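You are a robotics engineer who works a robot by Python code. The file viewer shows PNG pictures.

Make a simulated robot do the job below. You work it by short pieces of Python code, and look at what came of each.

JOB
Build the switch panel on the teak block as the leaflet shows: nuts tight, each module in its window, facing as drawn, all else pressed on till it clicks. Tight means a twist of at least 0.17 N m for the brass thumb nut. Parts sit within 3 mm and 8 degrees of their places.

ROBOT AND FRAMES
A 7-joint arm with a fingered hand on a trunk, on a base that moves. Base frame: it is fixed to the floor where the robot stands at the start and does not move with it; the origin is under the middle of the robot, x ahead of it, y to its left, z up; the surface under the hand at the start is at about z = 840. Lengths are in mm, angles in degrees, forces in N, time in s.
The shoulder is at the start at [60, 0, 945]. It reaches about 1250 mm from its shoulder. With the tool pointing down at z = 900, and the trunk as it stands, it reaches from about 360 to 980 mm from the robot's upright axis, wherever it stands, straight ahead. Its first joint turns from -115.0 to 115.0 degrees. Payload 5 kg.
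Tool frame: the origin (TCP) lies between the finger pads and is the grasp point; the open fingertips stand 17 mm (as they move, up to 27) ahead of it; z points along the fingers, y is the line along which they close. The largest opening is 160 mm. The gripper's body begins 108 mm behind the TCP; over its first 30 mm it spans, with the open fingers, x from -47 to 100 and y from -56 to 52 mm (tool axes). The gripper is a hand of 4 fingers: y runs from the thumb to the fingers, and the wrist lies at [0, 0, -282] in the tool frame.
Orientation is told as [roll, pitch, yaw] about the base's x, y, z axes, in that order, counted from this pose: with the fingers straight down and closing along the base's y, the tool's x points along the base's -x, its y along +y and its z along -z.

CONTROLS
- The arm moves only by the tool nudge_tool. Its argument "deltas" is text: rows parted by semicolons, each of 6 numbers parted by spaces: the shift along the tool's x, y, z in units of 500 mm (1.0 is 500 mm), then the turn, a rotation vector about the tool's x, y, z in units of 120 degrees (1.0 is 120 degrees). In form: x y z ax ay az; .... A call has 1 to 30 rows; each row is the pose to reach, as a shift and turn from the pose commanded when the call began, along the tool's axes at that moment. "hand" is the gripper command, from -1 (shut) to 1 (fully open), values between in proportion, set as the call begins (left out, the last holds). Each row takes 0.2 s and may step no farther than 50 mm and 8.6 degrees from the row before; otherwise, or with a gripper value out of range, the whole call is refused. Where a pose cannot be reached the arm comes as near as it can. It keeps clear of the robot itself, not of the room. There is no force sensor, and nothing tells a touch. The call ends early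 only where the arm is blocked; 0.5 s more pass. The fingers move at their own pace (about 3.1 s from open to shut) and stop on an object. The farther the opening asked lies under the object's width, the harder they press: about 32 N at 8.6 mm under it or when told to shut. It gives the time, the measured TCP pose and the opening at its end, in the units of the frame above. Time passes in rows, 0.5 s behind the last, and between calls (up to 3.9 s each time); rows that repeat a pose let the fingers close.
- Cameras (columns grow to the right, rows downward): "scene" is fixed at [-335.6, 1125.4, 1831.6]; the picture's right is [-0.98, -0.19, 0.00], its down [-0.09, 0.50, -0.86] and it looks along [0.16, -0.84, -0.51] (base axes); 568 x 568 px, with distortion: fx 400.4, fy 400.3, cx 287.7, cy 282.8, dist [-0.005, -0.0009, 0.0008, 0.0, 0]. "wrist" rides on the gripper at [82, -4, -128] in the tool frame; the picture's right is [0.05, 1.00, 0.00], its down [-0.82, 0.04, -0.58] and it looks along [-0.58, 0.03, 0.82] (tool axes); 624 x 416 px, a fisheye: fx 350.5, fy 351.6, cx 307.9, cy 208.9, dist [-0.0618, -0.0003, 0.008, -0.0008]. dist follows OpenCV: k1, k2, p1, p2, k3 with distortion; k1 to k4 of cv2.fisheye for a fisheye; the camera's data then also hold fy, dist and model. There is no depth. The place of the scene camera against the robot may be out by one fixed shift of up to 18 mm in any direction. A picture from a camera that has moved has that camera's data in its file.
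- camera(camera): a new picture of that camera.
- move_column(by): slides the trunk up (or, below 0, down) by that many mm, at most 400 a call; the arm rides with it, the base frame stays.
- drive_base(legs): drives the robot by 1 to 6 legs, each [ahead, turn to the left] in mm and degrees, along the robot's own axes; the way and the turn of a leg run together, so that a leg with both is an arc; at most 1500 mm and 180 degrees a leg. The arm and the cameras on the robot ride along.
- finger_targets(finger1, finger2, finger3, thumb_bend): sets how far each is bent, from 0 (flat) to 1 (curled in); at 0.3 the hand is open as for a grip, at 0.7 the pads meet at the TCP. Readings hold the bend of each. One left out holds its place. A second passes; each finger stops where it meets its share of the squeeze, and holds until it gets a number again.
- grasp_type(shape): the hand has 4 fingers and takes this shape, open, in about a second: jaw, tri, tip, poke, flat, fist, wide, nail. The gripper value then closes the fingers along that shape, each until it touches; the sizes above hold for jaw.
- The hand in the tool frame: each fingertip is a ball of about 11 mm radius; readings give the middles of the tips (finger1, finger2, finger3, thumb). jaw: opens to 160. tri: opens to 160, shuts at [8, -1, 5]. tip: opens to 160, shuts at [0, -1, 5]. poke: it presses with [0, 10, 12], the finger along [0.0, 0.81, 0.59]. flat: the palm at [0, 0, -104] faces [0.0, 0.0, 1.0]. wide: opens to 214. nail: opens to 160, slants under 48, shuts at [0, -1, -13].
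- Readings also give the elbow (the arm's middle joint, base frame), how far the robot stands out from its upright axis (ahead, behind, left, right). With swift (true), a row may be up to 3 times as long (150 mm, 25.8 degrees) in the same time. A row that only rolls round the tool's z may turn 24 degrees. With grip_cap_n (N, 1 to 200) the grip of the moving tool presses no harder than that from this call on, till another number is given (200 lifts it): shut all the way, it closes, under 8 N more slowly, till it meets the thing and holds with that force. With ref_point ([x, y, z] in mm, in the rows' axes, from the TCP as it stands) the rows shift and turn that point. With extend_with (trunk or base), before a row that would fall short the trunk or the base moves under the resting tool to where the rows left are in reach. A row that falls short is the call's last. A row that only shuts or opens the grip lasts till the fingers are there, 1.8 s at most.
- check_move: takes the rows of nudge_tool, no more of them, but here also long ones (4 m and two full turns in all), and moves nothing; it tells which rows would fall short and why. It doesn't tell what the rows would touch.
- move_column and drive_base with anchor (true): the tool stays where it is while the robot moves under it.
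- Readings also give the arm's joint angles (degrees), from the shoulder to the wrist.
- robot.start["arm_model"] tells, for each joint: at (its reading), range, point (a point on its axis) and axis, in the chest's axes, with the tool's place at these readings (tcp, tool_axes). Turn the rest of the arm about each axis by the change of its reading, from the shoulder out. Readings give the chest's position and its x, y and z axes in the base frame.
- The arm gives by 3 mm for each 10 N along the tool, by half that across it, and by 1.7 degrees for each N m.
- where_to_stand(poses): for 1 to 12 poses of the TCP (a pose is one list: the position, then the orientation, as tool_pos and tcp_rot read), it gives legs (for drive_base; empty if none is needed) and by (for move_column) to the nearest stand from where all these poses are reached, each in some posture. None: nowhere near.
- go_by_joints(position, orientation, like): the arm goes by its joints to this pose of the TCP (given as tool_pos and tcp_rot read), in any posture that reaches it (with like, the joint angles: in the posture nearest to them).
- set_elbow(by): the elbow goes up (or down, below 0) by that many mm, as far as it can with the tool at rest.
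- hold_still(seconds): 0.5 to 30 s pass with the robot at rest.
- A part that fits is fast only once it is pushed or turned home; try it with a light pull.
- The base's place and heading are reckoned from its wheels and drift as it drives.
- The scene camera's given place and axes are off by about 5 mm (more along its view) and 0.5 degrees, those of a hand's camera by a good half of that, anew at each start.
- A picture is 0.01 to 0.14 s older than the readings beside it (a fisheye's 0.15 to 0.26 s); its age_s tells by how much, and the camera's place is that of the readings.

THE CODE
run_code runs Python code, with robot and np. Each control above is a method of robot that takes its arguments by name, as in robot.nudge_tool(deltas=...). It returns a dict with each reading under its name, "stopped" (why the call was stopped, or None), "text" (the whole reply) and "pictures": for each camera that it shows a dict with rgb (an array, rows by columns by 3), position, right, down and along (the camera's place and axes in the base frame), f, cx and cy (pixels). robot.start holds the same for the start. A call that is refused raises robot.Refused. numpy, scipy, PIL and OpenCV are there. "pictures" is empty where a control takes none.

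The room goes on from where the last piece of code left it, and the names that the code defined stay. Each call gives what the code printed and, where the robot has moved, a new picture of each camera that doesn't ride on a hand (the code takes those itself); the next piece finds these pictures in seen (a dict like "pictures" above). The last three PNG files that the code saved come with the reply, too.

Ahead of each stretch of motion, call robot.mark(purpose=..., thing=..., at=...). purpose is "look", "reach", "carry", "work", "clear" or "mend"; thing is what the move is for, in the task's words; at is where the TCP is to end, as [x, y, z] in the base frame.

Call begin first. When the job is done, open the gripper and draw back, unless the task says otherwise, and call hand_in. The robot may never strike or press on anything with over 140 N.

Request:
begin()

```text
The code runs in /workdir/runs/start0.
clock: 0.0
tool_pos: [399.3, 373.8, 1094.5]
tcp_rot: [-0.1, 0.1, -0.1]
gripper_width: 159.9
shape: jaw
bend: [0.3, 0.3, 0.3, 0.3]
fingertips: [[30.7, 89.6, 7.7], [-0.1, 89.5, 7.2], [-30.6, 90.9, 6.7], [-0.1, -91.5, 4.2]]
joint angles: [-18.5, 0.5, 29.4, 103.4, -0.2, 76.2, -42.0]
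elbow: [94.5, 31.1, 1444.0]
trunk travel left (down, up): [-300.0, 690.0]
robot x, y, heading: [2.6, -2.0, 0.0]
stands out: [460.0, 310.0, 476.0, 350.0]
chest position: [0.3, -0.2, 944.8]
chest axes: [[1.0, 0.0, 0.0], [0.0, 1.0, -0.0002], [0.0, 0.0002, 1.0]]
at 0 s; pictures: scene
```

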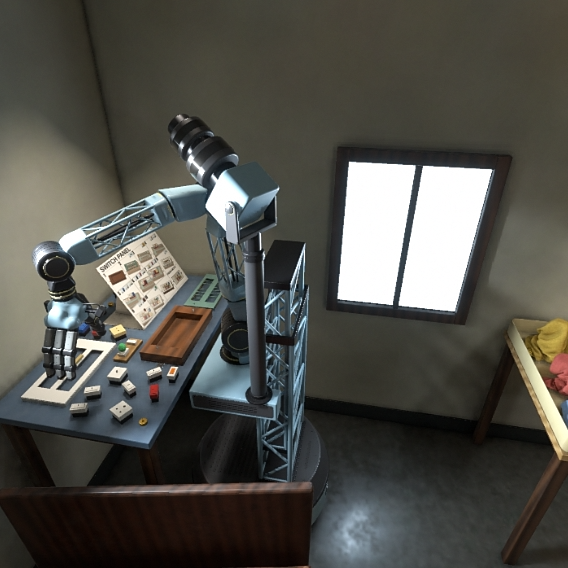

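```python
import numpy as np, cv2
from PIL import Image
print(robot.start.keys())
print(robot.start['arm_model'])
print(robot.start['text'])
r=robot.camera(camera='scene'); sc=r['pictures']['scene']
print({k:v for k,v in sc.items() if k!='rgb'})
Image.fromarray(sc['rgb'][220:470,0:250]).resize((1000,1000),Image.LANCZOS).save('s.png')
r=robot.camera(camera='wrist'); w=r['pictures']['wrist']
print({k:v for k,v in w.items() if k!='rgb'})
Image.fromarray(w['rgb']).resize((1248,832),Image.LANCZOS).save('w.png')
```

```text
dict_keys(['stopped', 'text', 'clock', 'tool_pos', 'tcp_rot', 'gripper_width', 'shape', 'bend', 'fingertips', 'joint angles', 'elbow', 'trunk travel left (down, up)', 'robot x, y, heading', 'stands out', 'chest position', 'chest axes', 'pictures', 'arm_model'])
{'at': [-18.52, 0.48, 29.42, 103.38, -0.22, 76.22, -42.02], 'range': [[-112.0, 112.0], [-18.0, 155.0], [-147.0, 147.0], [2.0, 147.0], [-164.0, 164.0], [-115.0, 115.0], [-172.0, 172.0]], 'point': [[60.0, -0.1, -99.9], [60.0, -0.2, 0.1], [61.1, 0.2, 149.8], [92.8, 33.1, 499.0], [195.7, 147.1, 505.8], [399.3, 373.3, 431.1], [399.3, 373.3, 361.1]], 'axis': [[0.0, 0.0002, -1.0], [-0.3177, 0.9482, 0.0002], [0.0079, 0.0025, 1.0], [-0.7425, 0.6698, 0.0042], [0.6498, 0.7218, -0.2383], [-0.7431, 0.6692, 0.0005], [-0.0004, 0.0003, -1.0]], 'slides': [False, False, False, False, False, False, False], 'tcp': [399.2, 373.4, 149.4], 'tool_axes': [[-1.0, -0.0004, 0.0004], [-0.0004, 1.0, 0.0003], [-0.0004, 0.0003, -1.0]]}
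clock: 0.0
tool_pos: [399.3, 373.8, 1094.5]
tcp_rot: [-0.1, 0.1, -0.1]
gripper_width: 159.9
shape: jaw
bend: [0.3, 0.3, 0.3, 0.3]
fingertips: [[30.7, 89.6, 7.7], [-0.1, 89.5, 7.2], [-30.6, 90.9, 6.7], [-0.1, -91.5, 4.2]]
joint angles: [-18.5, 0.5, 29.4, 103.4, -0.2, 76.2, -42.0]
elbow: [94.5, 31.1, 1444.0]
trunk travel left (down, up): [-300.0, 690.0]
robot x, y, heading: [2.6, -2.0, 0.0]
stands out: [460.0, 310.0, 476.0, 350.0]
chest position: [0.3, -0.2, 944.8]
chest axes: [[1.0, 0.0, 0.0], [0.0, 1.0, -0.0002], [0.0, 0.0002, 1.0]]
{'position': array([-335.6, 1125.4, 1831.6]), 'right': array([-0.9827, -0.1854,  0.    ]), 'down': array([-0.0948,  0.5027, -0.8593]), 'along': array([ 0.1593, -0.8444, -0.5115]), 'f': 400.4, 'cx': 287.7, 'cy': 282.8, 'fy': 400.3, 'dist': array([-0.005 , -0.0009,  0.0008,  0.    ,  0.    ]), 'model': 'radial', 'age_s': 0.044}
{'position': array([ 318.6,  369.7, 1222.8]), 'right': array([-0.0502,  0.9987, -0.    ]), 'down': array([0.8151, 0.041 , 0.5778]), 'along': array([ 0.5771,  0.029 , -0.8161]), 'f': 350.5, 'cx': 307.9, 'cy': 208.9, 'fy': 351.6, 'dist': array([-0.0618, -0.0003,  0.008 , -0.0008]), 'model': 'fisheye', 'age_s': 0.183}
at 0 s; pictures: s.png, w.png
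```

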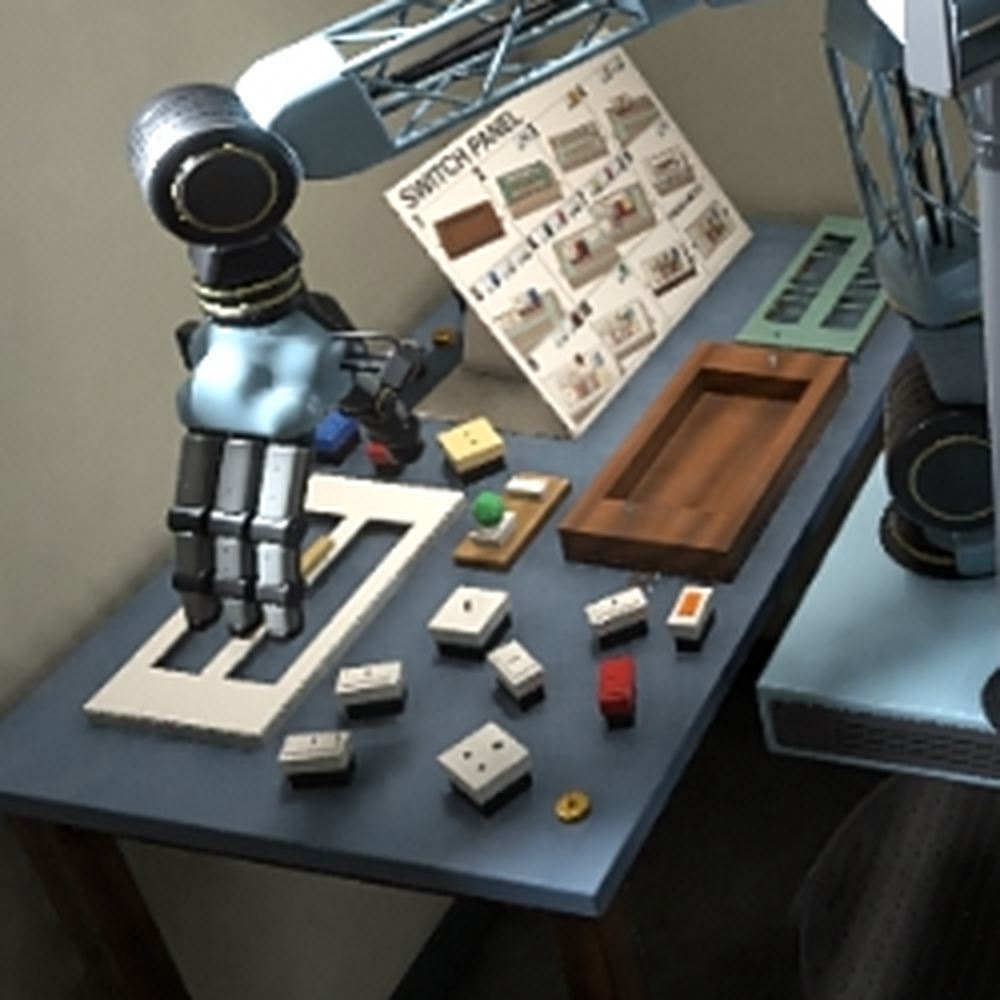

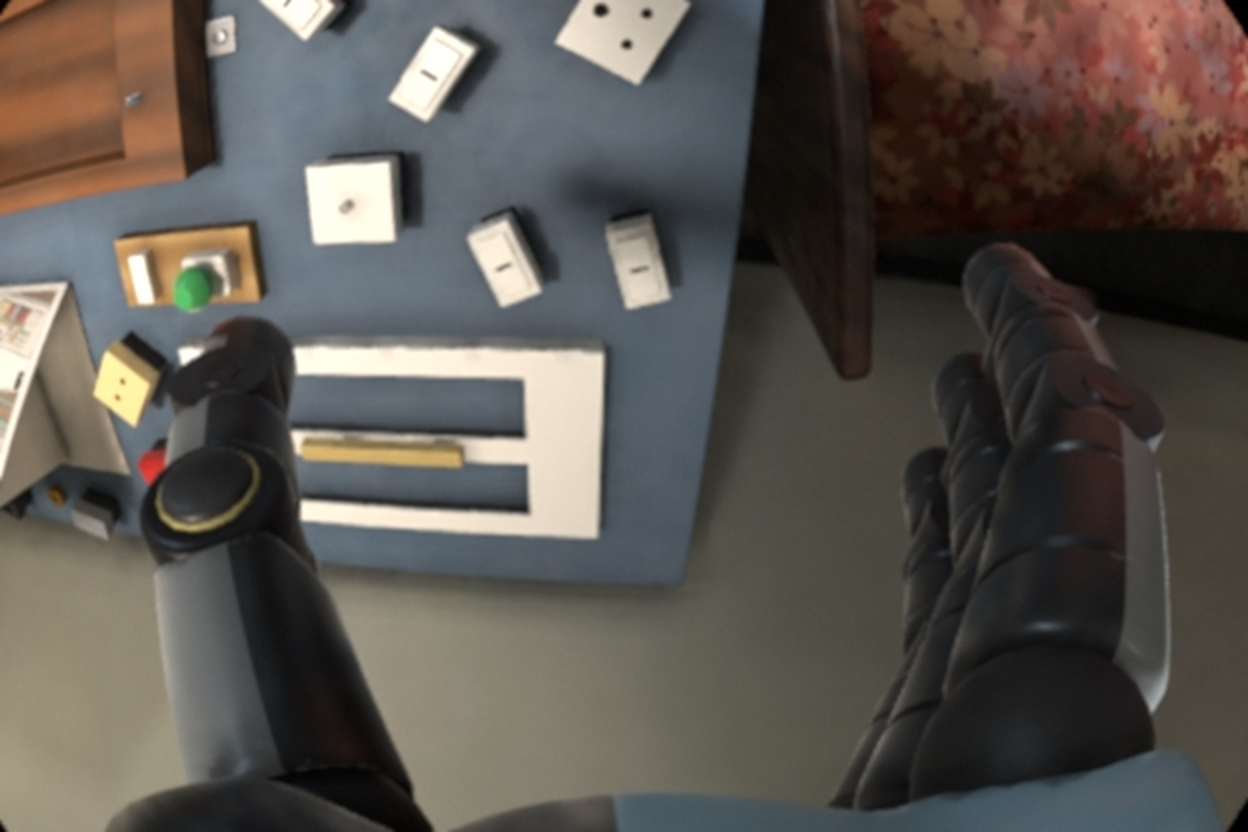

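```python
from scipy.spatial.transform import Rotation as Rot
def rays(c,uv):
    uv=np.asarray(uv,float).reshape(-1,2)
    K=np.array([[c['f'],0,c['cx']],[0,c['fy'],c['cy']],[0,0,1.]])
    if c['model']=='fisheye':
        xd=(uv[:,0]-c['cx'])/c['f']; yd=(uv[:,1]-c['cy'])/c['fy']
        rd=np.hypot(xd,yd); th=rd.copy(); k=c['dist']
        for i in range(20):
            f=th*(1+k[0]*th**2+k[1]*th**4+k[2]*th**6+k[3]*th**8)-rd
            df=1+3*k[0]*th**2+5*k[1]*th**4+7*k[2]*th**6+9*k[3]*th**8
            th-=f/df
        s=np.sin(th)/np.maximum(rd,1e-9)
        v=np.stack([xd*s,yd*s,np.cos(th)],1)
    else:
        n=cv2.undistortPoints(uv.reshape(-1,1,2),K,np.array(c['dist'])).reshape(-1,2)
        v=np.c_[n,np.ones(len(n))]; v/=np.linalg.norm(v,axis=1)[:,None]
    M=np.array([c['right'],c['down'],c['along']])
    return v@M
def proj(c,P):
    P=np.asarray(P,float).reshape(-1,3)
    M=np.array([c['right'],c['down'],c['along']])
    v=(P-c['position'])@M.T
    k=c['dist']
    if c['model']=='fisheye':
        r=np.hypot(v[:,0],v[:,1]); th=np.arctan2(r,v[:,2])
        rd=th*(1+k[0]*th**2+k[1]*th**4+k[2]*th**6+k[3]*th**8)
        s=rd/np.maximum(r,1e-9)
        return np.stack([c['cx']+c['f']*v[:,0]*s,c['cy']+c['fy']*v[:,1]*s],1)
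    x=v[:,0]/v[:,2]; y=v[:,1]/v[:,2]; r2=x*x+y*y
    d=1+k[0]*r2+k[1]*r2*r2+k[4]*r2**3
    xd=x*d+2*k[2]*x*y+k[3]*(r2+2*x*x); yd=y*d+k[2]*(r2+2*y*y)+2*k[3]*x*y
    return np.stack([c['cx']+c['f']*xd,c['cy']+c['fy']*yd],1)
def onz(c,uv,z):
    d=rays(c,uv); t=(z-c['position'][2])/d[:,2]
    return c['position']+d*t[:,None]
def tri(obs):
    A=np.zeros((3,3));b=np.zeros(3)
    for c,uv in obs:
        d=rays(c,uv)[0]; Pm=np.eye(3)-np.outer(d,d); A+=Pm; b+=Pm@c['position']
    p=np.linalg.solve(A,b)
    return p,[np.round(proj(c,p)[0]-uv,1) for c,uv in obs]
def ortho(c,x0,x1,y0,y1,z,s=2,grid=50,fn=None):
    # picture: up=+x, left=+y
    H=int((x1-x0)*s);W=int((y1-y0)*s)
    X,Y=np.meshgrid(x1-(np.arange(H)+.5)/s,y1-(np.arange(W)+.5)/s,indexing='ij')
    uv=proj(c,np.stack([X.ravel(),Y.ravel(),np.full(X.size,z)],1)).astype(np.float32)
    im=cv2.remap(c['rgb'],uv[:,0].reshape(H,W),uv[:,1].reshape(H,W),cv2.INTER_CUBIC)
    im=np.ascontiguousarray(im)
    if grid:
        ov=im.copy()
        for x in np.arange(np.ceil(x0/grid)*grid,x1,grid):
            r=int(round((x1-x)*s-.5)); cv2.line(ov,(0,r),(W,r),(0,255,255),1)
        for y in np.arange(np.ceil(y0/grid)*grid,y1,grid):
            q=int(round((y1-y)*s-.5)); cv2.line(ov,(q,0),(q,H),(0,255,255),1)
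        im=cv2.addWeighted(im,.72,ov,.28,0)
        for x in np.arange(np.ceil(x0/grid)*grid,x1,grid):
            r=int((x1-x)*s); cv2.putText(im,str(int(x)),(2,r-2),0,.4,(255,255,0),1)
        for y in np.arange(np.ceil(y0/grid)*grid,y1,grid):
            q=int((y1-y)*s); cv2.putText(im,str(int(y)),(q+2,12),0,.4,(255,255,0),1)
    if fn: Image.fromarray(im).save(fn)
    return im
w0=w; sc0=sc
ortho(sc,150,850,-650,500,840,1.1,fn='a.png')
ortho(w,250,800,-100,500,840,2,fn='b.png')
S=lambda u,v:(u/4-.375,v/4+220-.375)
W2=lambda u,v:(u/2-.25,v/2-.25)
print(tri([(sc,S(488,509)),(w,W2(192,288))]))
print(tri([(sc,S(262,734)),(w,W2(604,348))]))
print(tri([(sc,S(85,708)),(w,W2(599,538))]))
print(tri([(sc,S(560,527)),(w,W2(186,178))]))
print(tri([(sc,S(575,434)),(w,W2(66,283))]))
print(onz(sc,[S(575,434),S(752,233),S(597,897)],840))
```

```text
(array([478.86336828, 110.13061185, 873.68725357]), [array([ 0.3, -0.2]), array([0.8, 0.3])])
(array([530.02310199, 372.65179551, 849.29896527]), [array([-0.2, -0. ]), array([-0.1, -0.4])])
(array([689.88630945, 375.40656609, 850.61728067]), [array([-0.4, -0.3]), array([-0. , -0.9])])
(array([407.05003531, 114.59331005, 866.29498963]), [array([-0., -0.]), array([ 0., -0.])])
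(array([478.29369276, -41.99082584, 847.5724108 ]), [array([ 0.1, -0.4]), array([ 0.9, -0.3])])
[[ 483.71184918  -48.45833188  840.        ]
 [ 468.49502391 -466.79878295  840.        ]
 [ 198.90331499  457.21859052  840.        ]]
at 0 s; pictures: a.png, b.png
```

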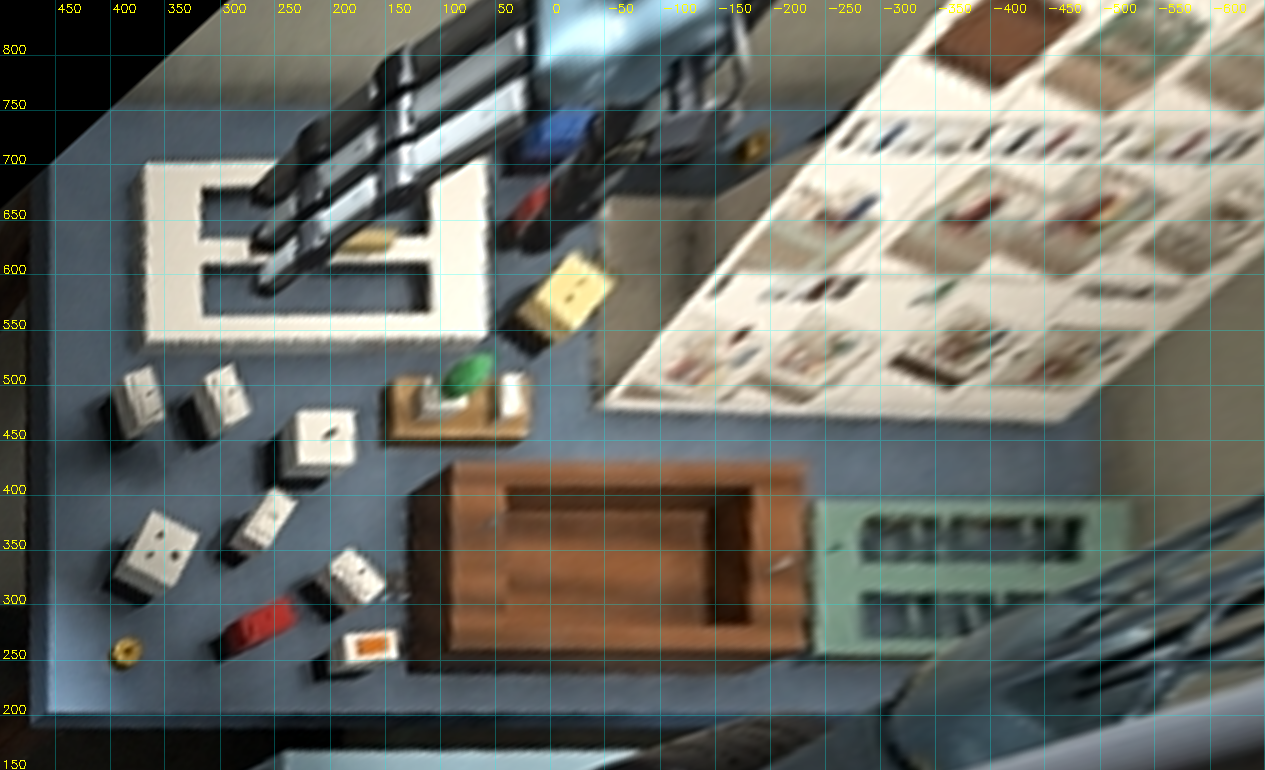

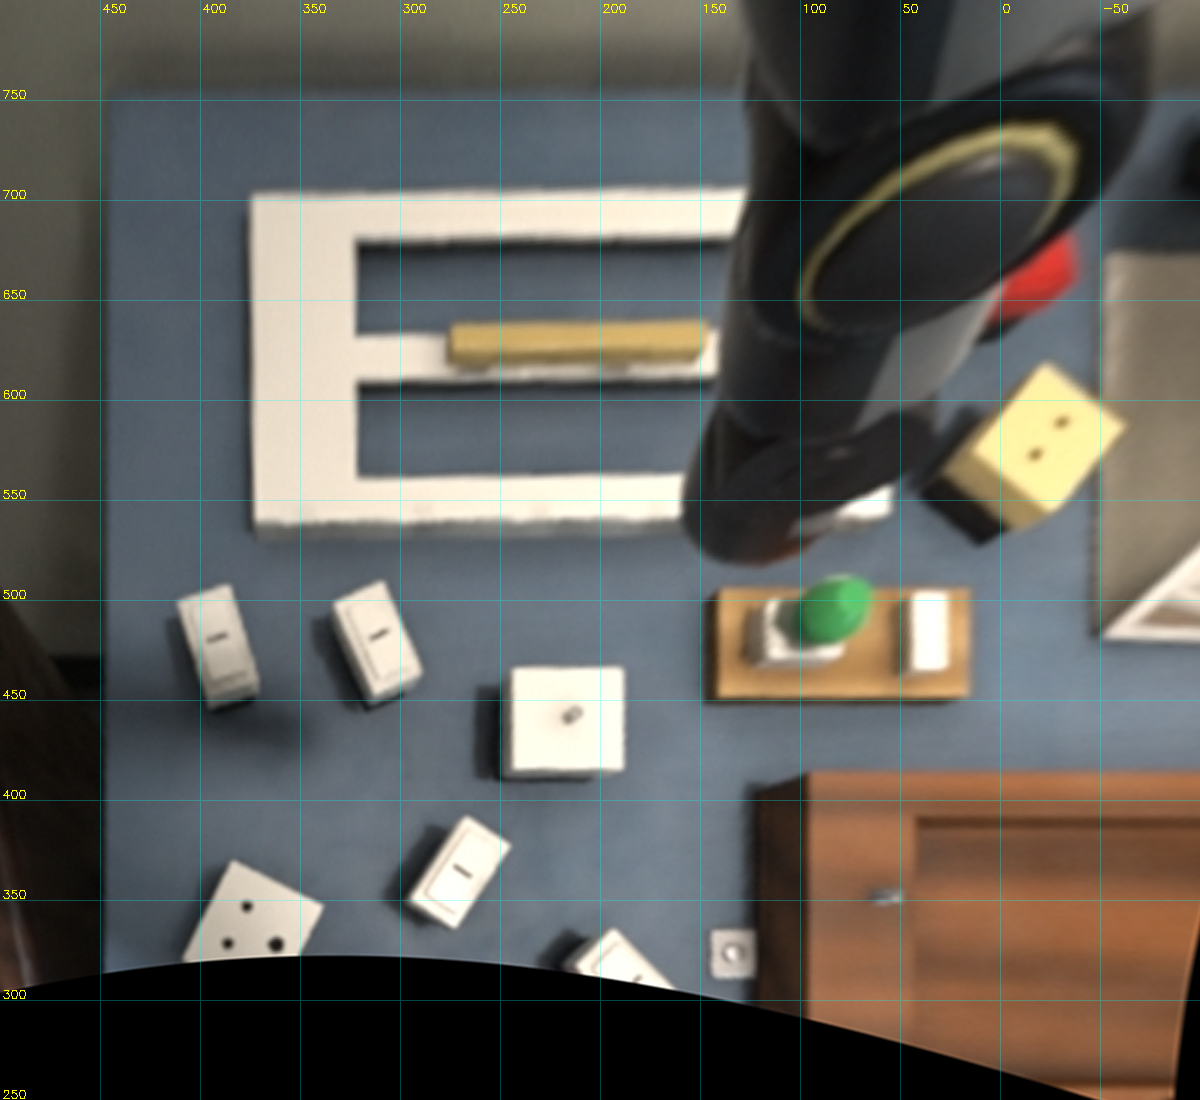

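```python
d=rays(sc,[S(385,190)])[0]
t=(-45-sc['position'][1])/d[1]; print(sc['position']+t*d)
d=rays(sc,[S(612,35)])[0]
t=(-467-sc['position'][1])/d[1]; print(sc['position']+t*d)
def plane_img(c,o,u,v,W,H,s,fn=None):
    a,b=np.meshgrid((np.arange(int(W*s))+.5)/s,(np.arange(int(H*s))+.5)/s)
    P=np.array(o)+a.reshape(-1,1)*np.array(u)+b.reshape(-1,1)*np.array(v)
    uv=proj(c,P).astype(np.float32)
    im=cv2.remap(c['rgb'],uv[:,0].reshape(a.shape),uv[:,1].reshape(a.shape),cv2.INTER_CUBIC)
    if fn: Image.fromarray(im).save(fn)
    return im
d=rays(sc,[S(385,190)])[0]
t=(-45-sc['position'][1])/d[1]; TL=sc['position']+t*d
BL=np.array([480,-45,845.]); v=BL-TL; print(np.linalg.norm(v)); v/=np.linalg.norm(v)
plane_img(sc,TL,[0,-1,0],v,430,330,2.5,'a.png')
```

```text
[ 622.17811353  -45.         1110.50674453]
[ 608.35094478 -467.         1092.81652325]
301.17843109831756
at 0 s; pictures: a.png
```

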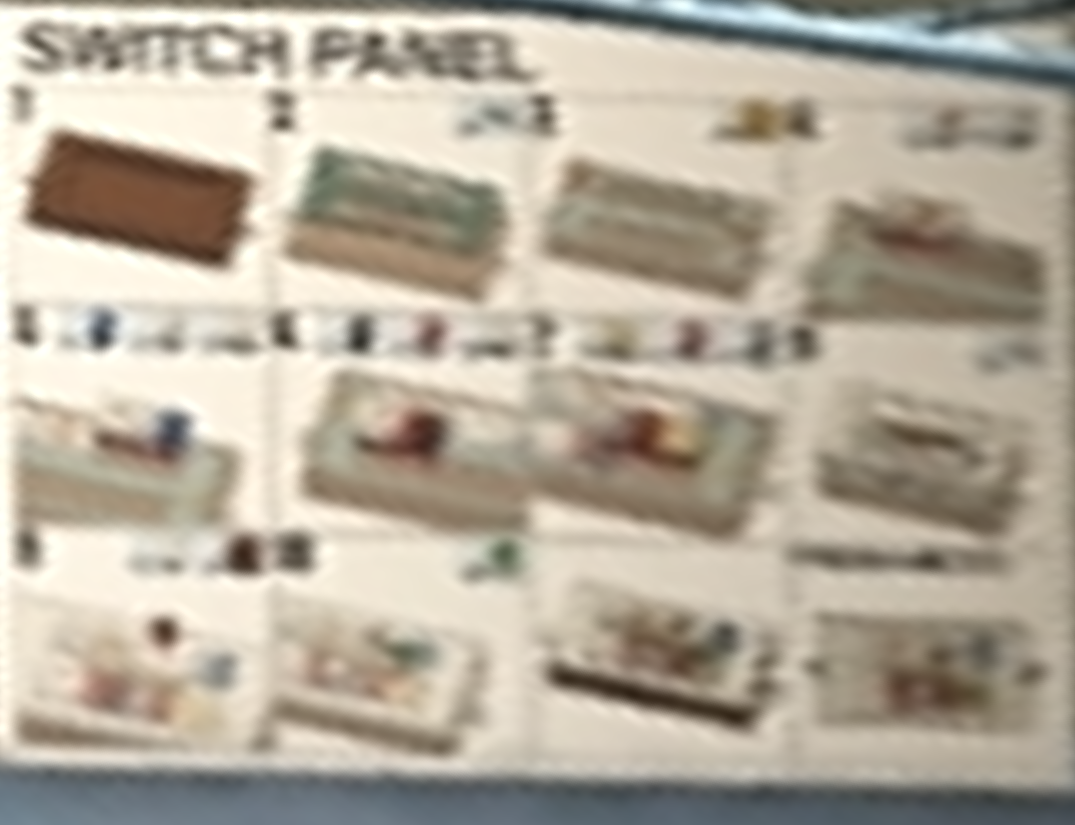

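```python
import time
poses=[[325,-40,880,0,0,90],[325,-40,880,0,0,-90],[250,385,850,0,0,0],[325,-380,850,0,0,90],[720,-150,870,0,0,0],[620,210,870,0,0,90],[260,-160,880,0,0,0],[260,0,880,0,0,90]]
try:
    r=robot.where_to_stand(poses=poses); print(r['text'])
except Exception as e: print(e)
print(onz(sc,[(505,563),(478,440),(310,400),(310,484)],0))
print(onz(sc,[(310,483),(3,488)],1000))
am=robot.start['arm_model']
q0=np.array(am['at']); AX=np.array(am['axis']); PT=np.array(am['point']); RNG=np.array(am['range'])
def fk(q):
    R=np.eye(3);t=np.zeros(3);pts=[]
    for i in range(7):
        pts.append(R@PT[i]+t)
        Ri=Rot.from_rotvec(AX[i]/np.linalg.norm(AX[i])*np.radians(q[i]-q0[i])).as_matrix()
        t=t+R@(PT[i]-Ri@PT[i]); R=R@Ri
    return R@np.array(am['tcp'])+t,R@np.array(am['tool_axes']).T,pts
print(fk(np.zeros(7)))
```

```text
legs: [[0.0, -45.0], [-106.1, 0.0], [0.0, 45.0]]
by: 0.0
[[-1062.58143668   151.48208559     0.        ]
 [-1081.17381104  -460.17366699     0.        ]
 [ -151.19247152  -573.12400997     0.        ]
 [ -225.16473031   -43.36285363     0.        ]]
[[-285.13457916  592.42408191 1000.        ]
 [ 372.79018742  729.43107349 1000.        ]]
(array([ 5.97586633e+01, -4.06883320e-01,  1.24191824e+03]), array([[-4.40473053e-05, -1.00000011e+00, -1.48857517e-04],
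       [ 1.00000014e+00, -4.38947248e-05, -2.19211937e-04],
       [ 2.19085390e-04, -1.48707143e-04,  1.00000009e+00]]), [array([ 60. ,  -0.1, -99.9]), array([59.97458915, -0.19585703,  0.10000083]), array([ 59.90003773,  -0.16760421, 149.80455535]), array([ 1.03054983e+02, -2.51468552e-01,  4.99326491e+02]), array([ 5.98416753e+01, -2.98045195e-01,  6.46850245e+02]), array([ 5.98402196e+01, -3.25575023e-01,  9.60218222e+02]), array([ 5.98266732e+01, -3.75779944e-01,  1.03021820e+03])])
at 0 s; pictures: scene
```

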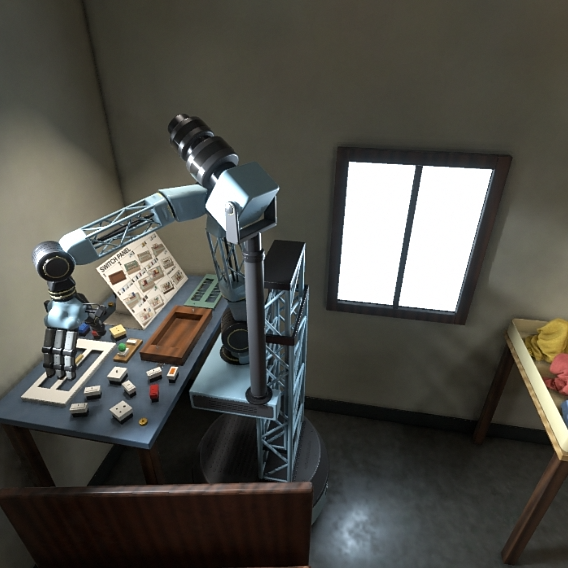

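```python
import pickle
R0=np.diag([-1.,1,-1])
def Rm(rpy): return Rot.from_euler('xyz',rpy,degrees=True).as_matrix()@R0
def rpy(R): return Rot.from_matrix(R@R0).as_euler('xyz',degrees=True)
PICS={}
def snap(name,cam='wrist',save=None,up=2):
    r=robot.camera(camera=cam); c=dict(r['pictures'][cam])
    for k in ('tool_pos','tcp_rot','fingertips','joint angles','gripper_width','bend'):
        if k in r: c[k]=r[k]
    if 'tool_pos' not in c:
        for k in ('tool_pos','tcp_rot','fingertips','joint angles','gripper_width','bend'): c[k]=LAST[k]
    PICS[name]=c
    if save:
        im=Image.fromarray(c['rgb'])
        if cam=='wrist': im=im.rotate(180)
        im.resize((im.width*up,im.height*up),Image.BICUBIC).save(save)
    return c
def brief(r):
    global LAST
    LAST=r
    print('t',r['clock'],'pos',r['tool_pos'],'rot',r['tcp_rot'],'w',r['gripper_width'],'stop',r['stopped'],'q',r['joint angles'])
PICS['w0']=w0; PICS['sc0']=sc0
robot.mark(purpose='reach',thing='teak block (stand where it is in reach)',at=[229,374,1094])
r=robot.drive_base(legs=[[-170,0]]); print(r['text']); LAST=r
c=snap('w1',save='a.png')
print(robot.camera(camera='wrist').keys())
```

```text
clock: 1.7
tool_pos: [228.5, 372.9, 1095.2]
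tcp_rot: [-0.1, 0.0, -0.2]
gripper_width: 159.9
shape: jaw
bend: [0.3, 0.3, 0.3, 0.3]
fingertips: [[30.7, 89.6, 7.7], [-0.1, 89.5, 7.2], [-30.6, 90.9, 6.7], [-0.1, -91.5, 4.2]]
joint angles: [-18.5, 0.5, 29.4, 103.4, -0.2, 76.2, -42.0]
elbow: [-80.4, 31.9, 1444.2]
trunk travel left (down, up): [-300.0, 690.0]
robot x, y, heading: [-176.6, -0.4, -0.2]
stands out: [460.0, 310.0, 476.0, 350.0]
chest position: [-172.5, 1.3, 945.0]
chest axes: [[1.0, -0.0031, 0.0001], [0.0031, 1.0, -0.0002], [-0.0001, 0.0002, 1.0]]
dict_keys(['stopped', 'text', 'taken', 'pictures'])
at 2 s; pictures: scene, a.png
```

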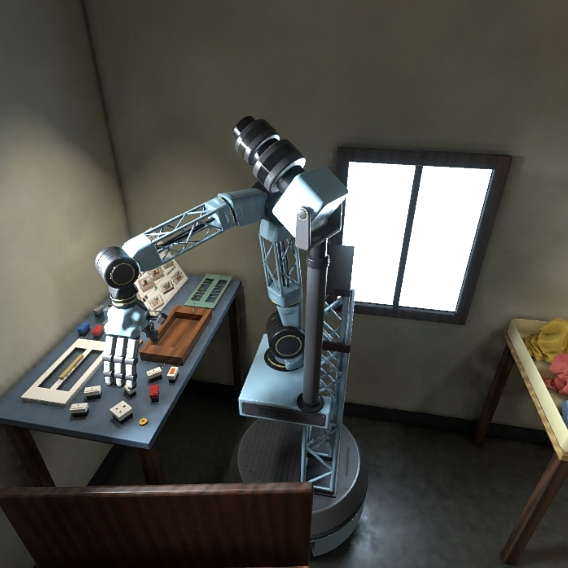

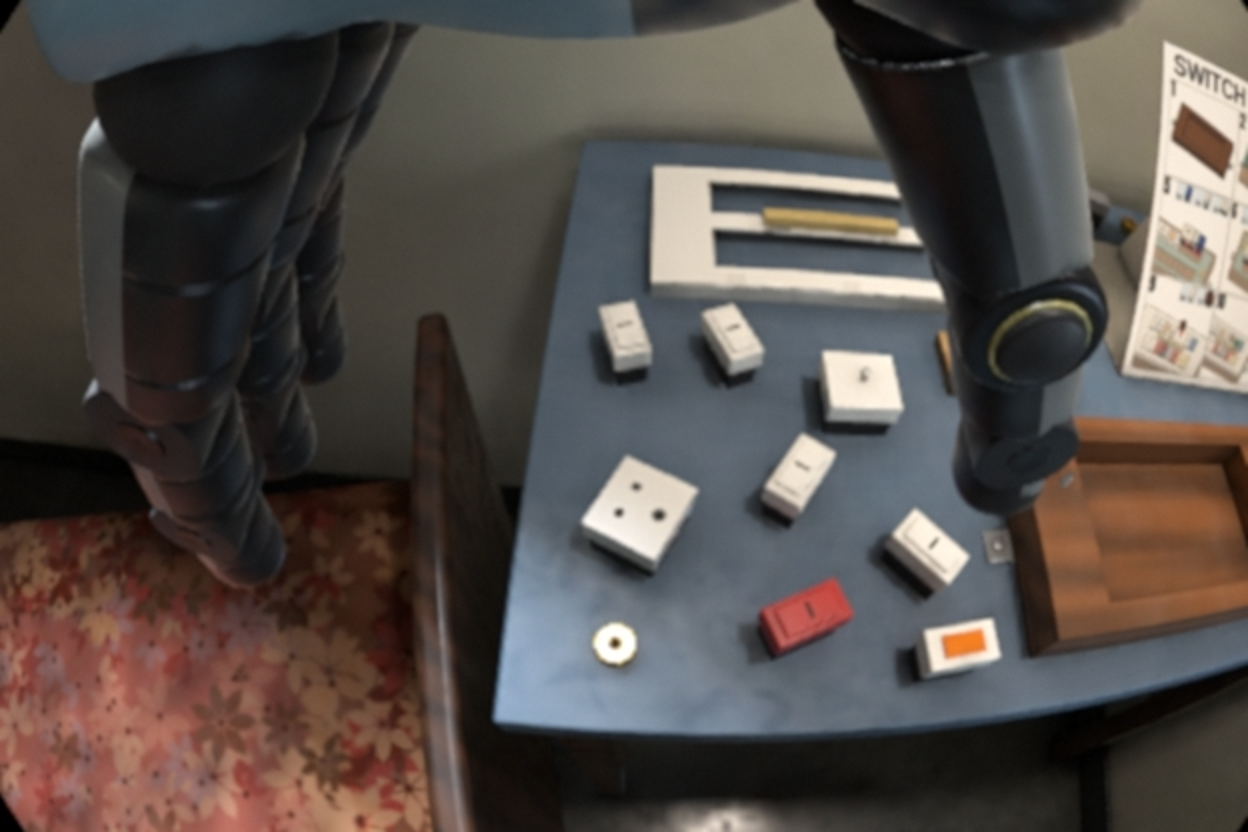

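```python
def U(u,v,up=2): return (623-((u+.5)/up-.5),415-((v+.5)/up-.5))
w1=PICS['w1']
print(tri([(sc0,S(384,190)),(w1,U(1164,42))]))
print(tri([(sc0,S(575,434)),(w1,U(1121,373)),(w0,W2(66,283))]))
print(tri([(w1,U(651,287)),(w0,W2(604,348))]))
print(tri([(w1,U(636,486)),(w0,W2(627,44))]))
print(tri([(w1,U(585,141)),(w0,W2(682,583))]))
from scipy.spatial.transform import Slerp
CMD=[np.array([228.9,373.0,1094.8]),Rm([-0.05,0.05,-0.18])]
def mkrows(wps,v=45,w=8.0,ease=True,hold=0,start=None,vend=None):
    # wps: list of (p,R); even rows along the polyline, eased at both ends
    p0,Ra=start or CMD
    P=[np.array(p0,float)]+[np.array(p,float) for p,_ in wps]; Rs=[Ra]+[R if np.ndim(R)==2 else Rm(R) for _,R in wps]
    L=[0]
    for i in range(1,len(P)):
        a=np.degrees(Rot.from_matrix(Rs[i-1].T@Rs[i]).magnitude())
        L.append(L[-1]+max(np.linalg.norm(P[i]-P[i-1])/v,a/w,1e-6))
    L=np.array(L); T=L[-1]
    if ease and T>2.5:
        n=int(np.ceil(T+1.0)); st=np.ones(n); st[0]=st[-1]=.5
    else:
        n=max(1,int(np.ceil(T-1e-6))); st=np.ones(n)
    s=np.cumsum(st)/st.sum()*T; s=np.clip(s,0,T)
    sl=Slerp(L,Rot.from_matrix(np.array(Rs)))
    out=[(np.array([np.interp(t,L,[p[k] for p in P]) for k in range(3)]),sl(t).as_matrix()) for t in s]
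    return out+[out[-1]]*hold
def rowtext(rows):
    p0,Ra=CMD
    return '; '.join(' '.join('%.6f'%x for x in np.r_[Ra.T@(p-p0)/500,np.degrees(Rot.from_matrix(Ra.T@R).as_rotvec())/120]) for p,R in rows)
LOG=[]
def send(rows,quiet=False,**kw):
    global LAST
    assert len(rows)<=30,len(rows)
    r=robot.nudge_tool(deltas=rowtext(rows),**kw); LAST=r
    CMD[0],CMD[1]=rows[-1][0].copy(),rows[-1][1].copy()
    e=np.array(r['tool_pos'])-CMD[0]; er=np.degrees(Rot.from_matrix(Rm(r['tcp_rot'])@CMD[1].T).as_rotvec())
    LOG.append((r['clock'],CMD[0].copy(),CMD[1].copy(),e,er,r['gripper_width']))
    if not quiet or r['stopped']:
        print('t',r['clock'],'pos',r['tool_pos'],'rot',r['tcp_rot'],'err',np.round(e,1),np.round(er,1),'w',r['gripper_width'],'stop',r['stopped'])
    if r['stopped']: print(r['text'])
    return r
def go(wps,v=45,w=8.0,hold=0,ease=True,quiet=False,**kw):
    return send(mkrows(wps,v,w,ease,hold),quiet,**kw)
def chk(wps):
    rows=[(np.array(p,float),R if np.ndim(R)==2 else Rm(R)) for p,R in wps]
    print(robot.check_move(deltas=rowtext(rows))['text'])
np.set_printoptions(suppress=True,precision=2,linewidth=160)
print(Rm([0,-27,0]))
chk([([370,110,1070],[0,0,0]),([490,-150,1010],[0,-30,0]),([490,-360,1010],[0,-30,0])])
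```

```text
(array([ 635.90120375,  -59.88597136, 1101.17391381]), [array([-0.1, -0. ]), array([-0.1, -0.2])])
(array([482.23595107, -50.6988426 , 840.24772858]), [array([ 0.6, -0.3]), array([0.5, 0.5]), array([0.7, 0.2])])
(array([533.61530737, 371.95336179, 844.15977068]), [array([ 0.6, -0. ]), array([-0.7,  0. ])])
(array([344.37527697, 375.41063795, 871.42189361]), [array([0.7, 0. ]), array([-0.8, -0. ])])
(array([759.08587334, 445.62964887, 834.319989  ]), [array([0.7, 0. ]), array([-0.8, -0.1])])
[[-0.89  0.    0.45]
 [ 0.    1.    0.  ]
 [-0.45  0.   -0.89]]
every row is in reach
fingertips at the last pose, as now bent (base frame): [[467.0, -270.0, 988.0], [493.0, -270.0, 1003.0], [519.0, -270.0, 1018.0], [492.0, -452.0, 1005.0]]
at 2 s; pictures: scene
```

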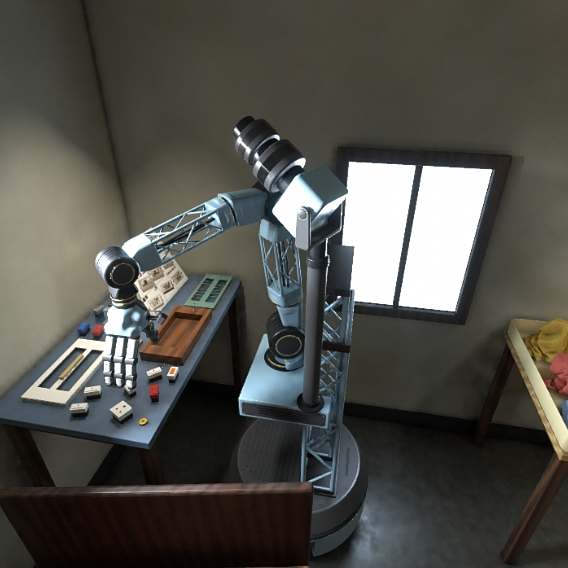

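```python
robot.mark(purpose='look',thing='leaflet',at=[505,-160,1005])
go([([335,85,1055],[0,0,0])])
snap('w2',save='a.png')
LC=np.array([548,-265,972.]); LN=np.array([-0.86,0.05,0.51]); LN/=np.linalg.norm(LN)
Rl=Rm([0,-29,-3])
cam=LC+LN*222+np.array([6,100,0])
pl=cam-Rl@np.array([82,-4,-128]); print(pl)
for t in [[-30,91,6],[0,-93,4],[-50,91,-60],[-50,0,-167]]:
    print((pl+Rl@np.array(t)-LC)@LN)
go([(pl,Rl)],v=40,w=6)
snap('L1',save='b.png')
```

```text
t 3.7 pos [334.0, 86.7, 1055.8] rot [0.3, 0.1, -0.1] err [-1.   1.7  0.8] [ 0.3  0.1 -0.1] w 159.9 stop None
[ 497.09 -156.92 1012.9 ]
50.070331394292005
66.05971941482396
96.8988020442128
188.76463734196608
t 6.0 pos [495.6, -157.4, 1010.3] rot [0.0, -28.9, -2.9] err [-1.5 -0.5 -2.6] [0.  0.1 0.1] w 159.9 stop None
at 6 s; pictures: scene, a.png, b.png
```

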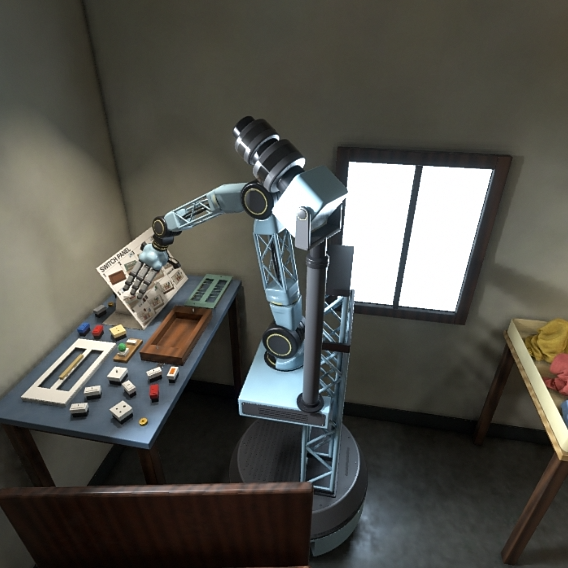

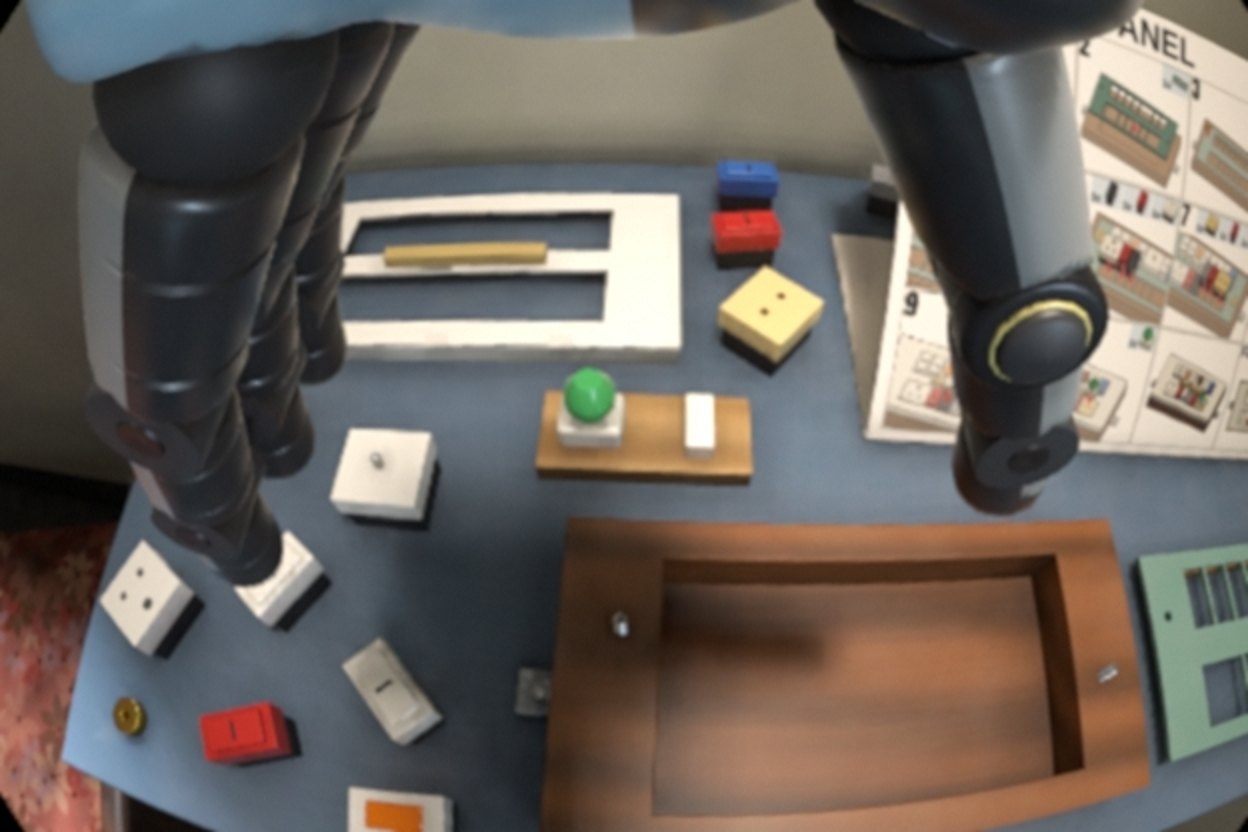

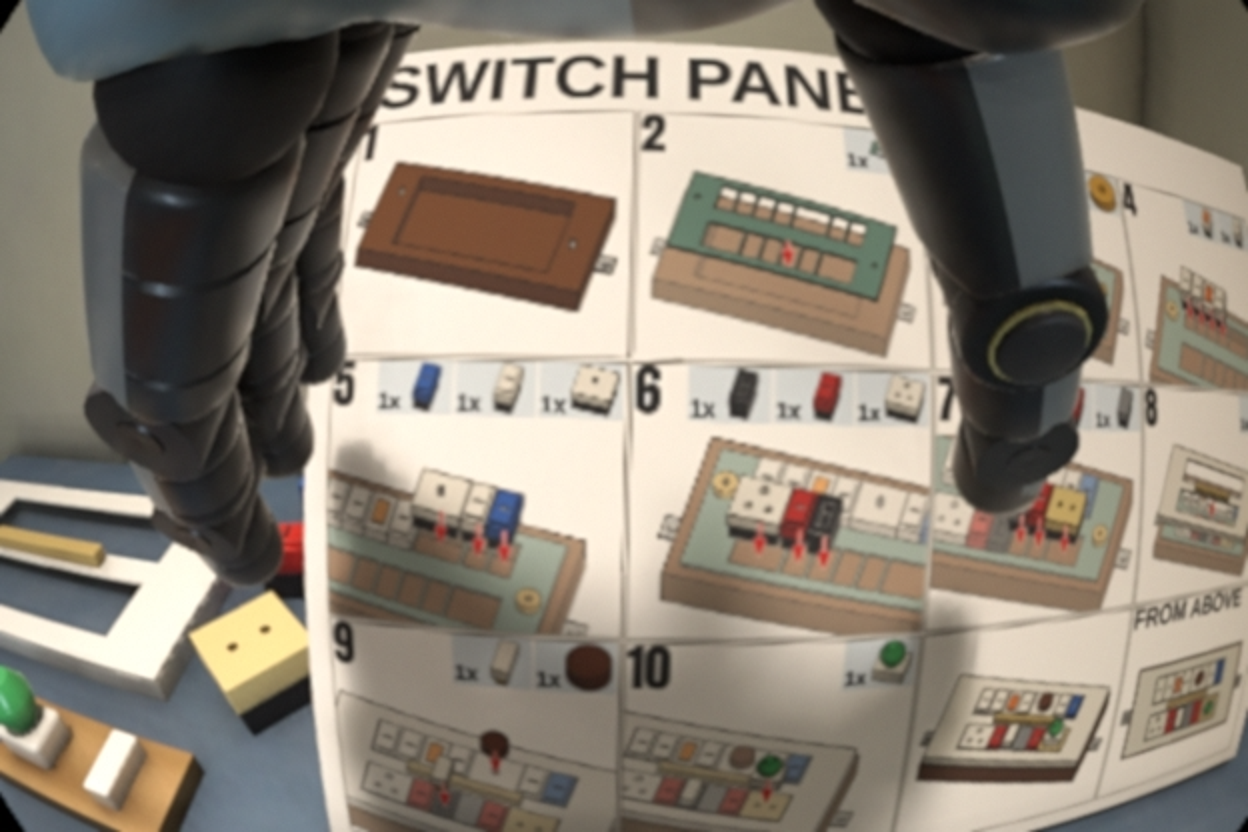

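```python
def snapN(name,n=6,save=None,up=2,cam='wrist'):
    cs=[snap(name,cam) for i in range(n)]
    c=cs[-1]; c['rgb']=np.clip(np.mean([x['rgb'].astype(float) for x in cs],0)+.5,0,255).astype(np.uint8)
    if save:
        im=Image.fromarray(c['rgb'])
        if cam=='wrist': im=im.rotate(180)
        im.resize((im.width*up,im.height*up),Image.BICUBIC).save(save)
    return c
snapN('L1',8)
snapN('sc1',8,cam='scene')
robot.mark(purpose='look',thing='leaflet',at=[485,-365,990])
pl2=pl+np.array([-12,-210,0])+np.array([-.51,0,-.86])*25-LN*12
print(pl2)
go([(pl2,Rl)],v=40)
snapN('L2',8,save='b.png')
```

```text
[ 482.65 -367.52  985.29]
t 7.9 pos [483.3, -366.6, 983.1] rot [0.0, -29.0, -2.9] err [ 0.7  0.9 -2.2] [-0.  -0.   0.1] w 159.9 stop None
at 8 s; pictures: scene, b.png
```

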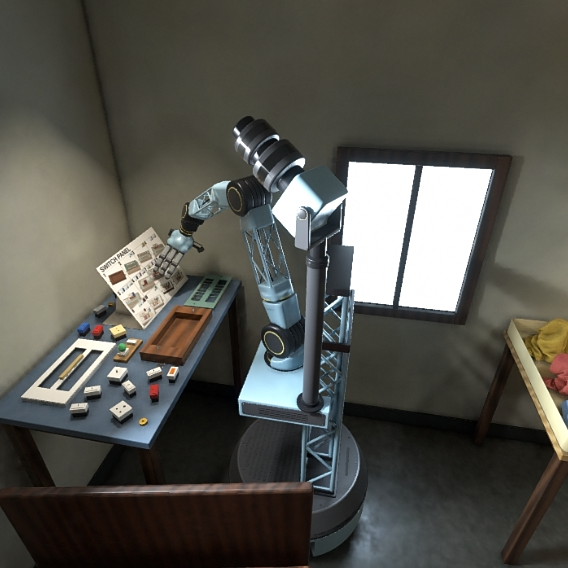

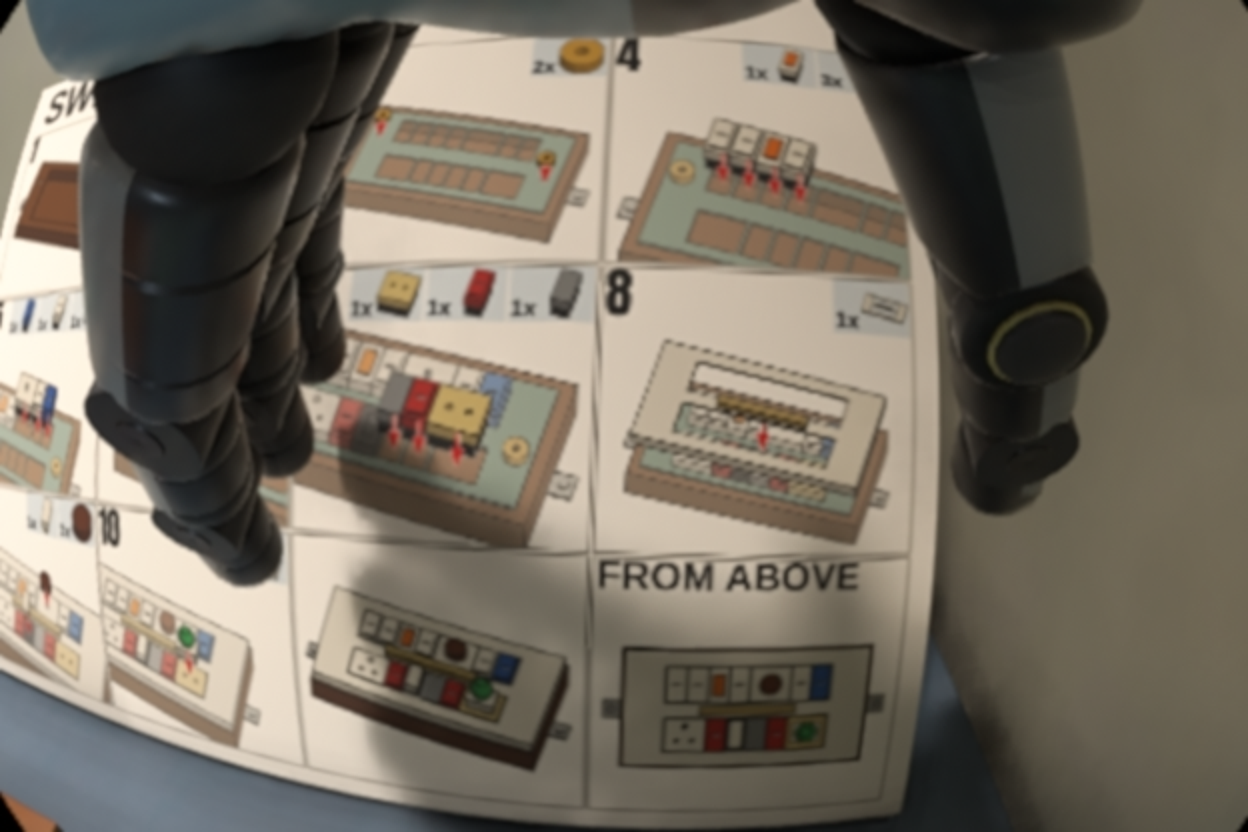

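```python
from skimage import __version__
```

```text
Traceback (most recent call last):
  File "code9", line 2, in <module>
    from skimage import __version__
ModuleNotFoundError: No module named 'skimage'
at 8 s; pictures: none, as the robot has not moved
```

```python
def deconv(im,sig=0.9,it=12):
    im=im.astype(np.float32)+1; e=im.copy()
    for i in range(it):
        e*=cv2.GaussianBlur(im/np.maximum(cv2.GaussianBlur(e,(0,0),sig),1e-3),(0,0),sig)
    return np.clip(e-1,0,255)
def crop(c,box,z=6,fn=None,sh=True,gain=None,up=2):
    # box in the turned, 2x picture
    im=c['rgb'][::-1,::-1] if c['model']=='fisheye' else c['rgb']
    if sh: im=deconv(im)
    x0,y0,x1,y1=[int(b/up) for b in box]
    im=im[y0:y1,x0:x1].astype(np.float32)
    if gain is None: gain=250/np.percentile(im,99.5)
    im=cv2.resize(im*gain,None,fx=z,fy=z,interpolation=cv2.INTER_CUBIC)
    im=np.clip(im,0,255).astype(np.uint8)
    if fn: Image.fromarray(im).save(fn)
    return im
crop(PICS['L2'],(590,620,900,790),8,'a.png')
crop(PICS['L1'],(320,360,940,640),4,'b.png')
crop(PICS['L2'],(320,30,930,560),4,'c.png');
```

```text
at 8 s; pictures: a.png, b.png, c.png
```

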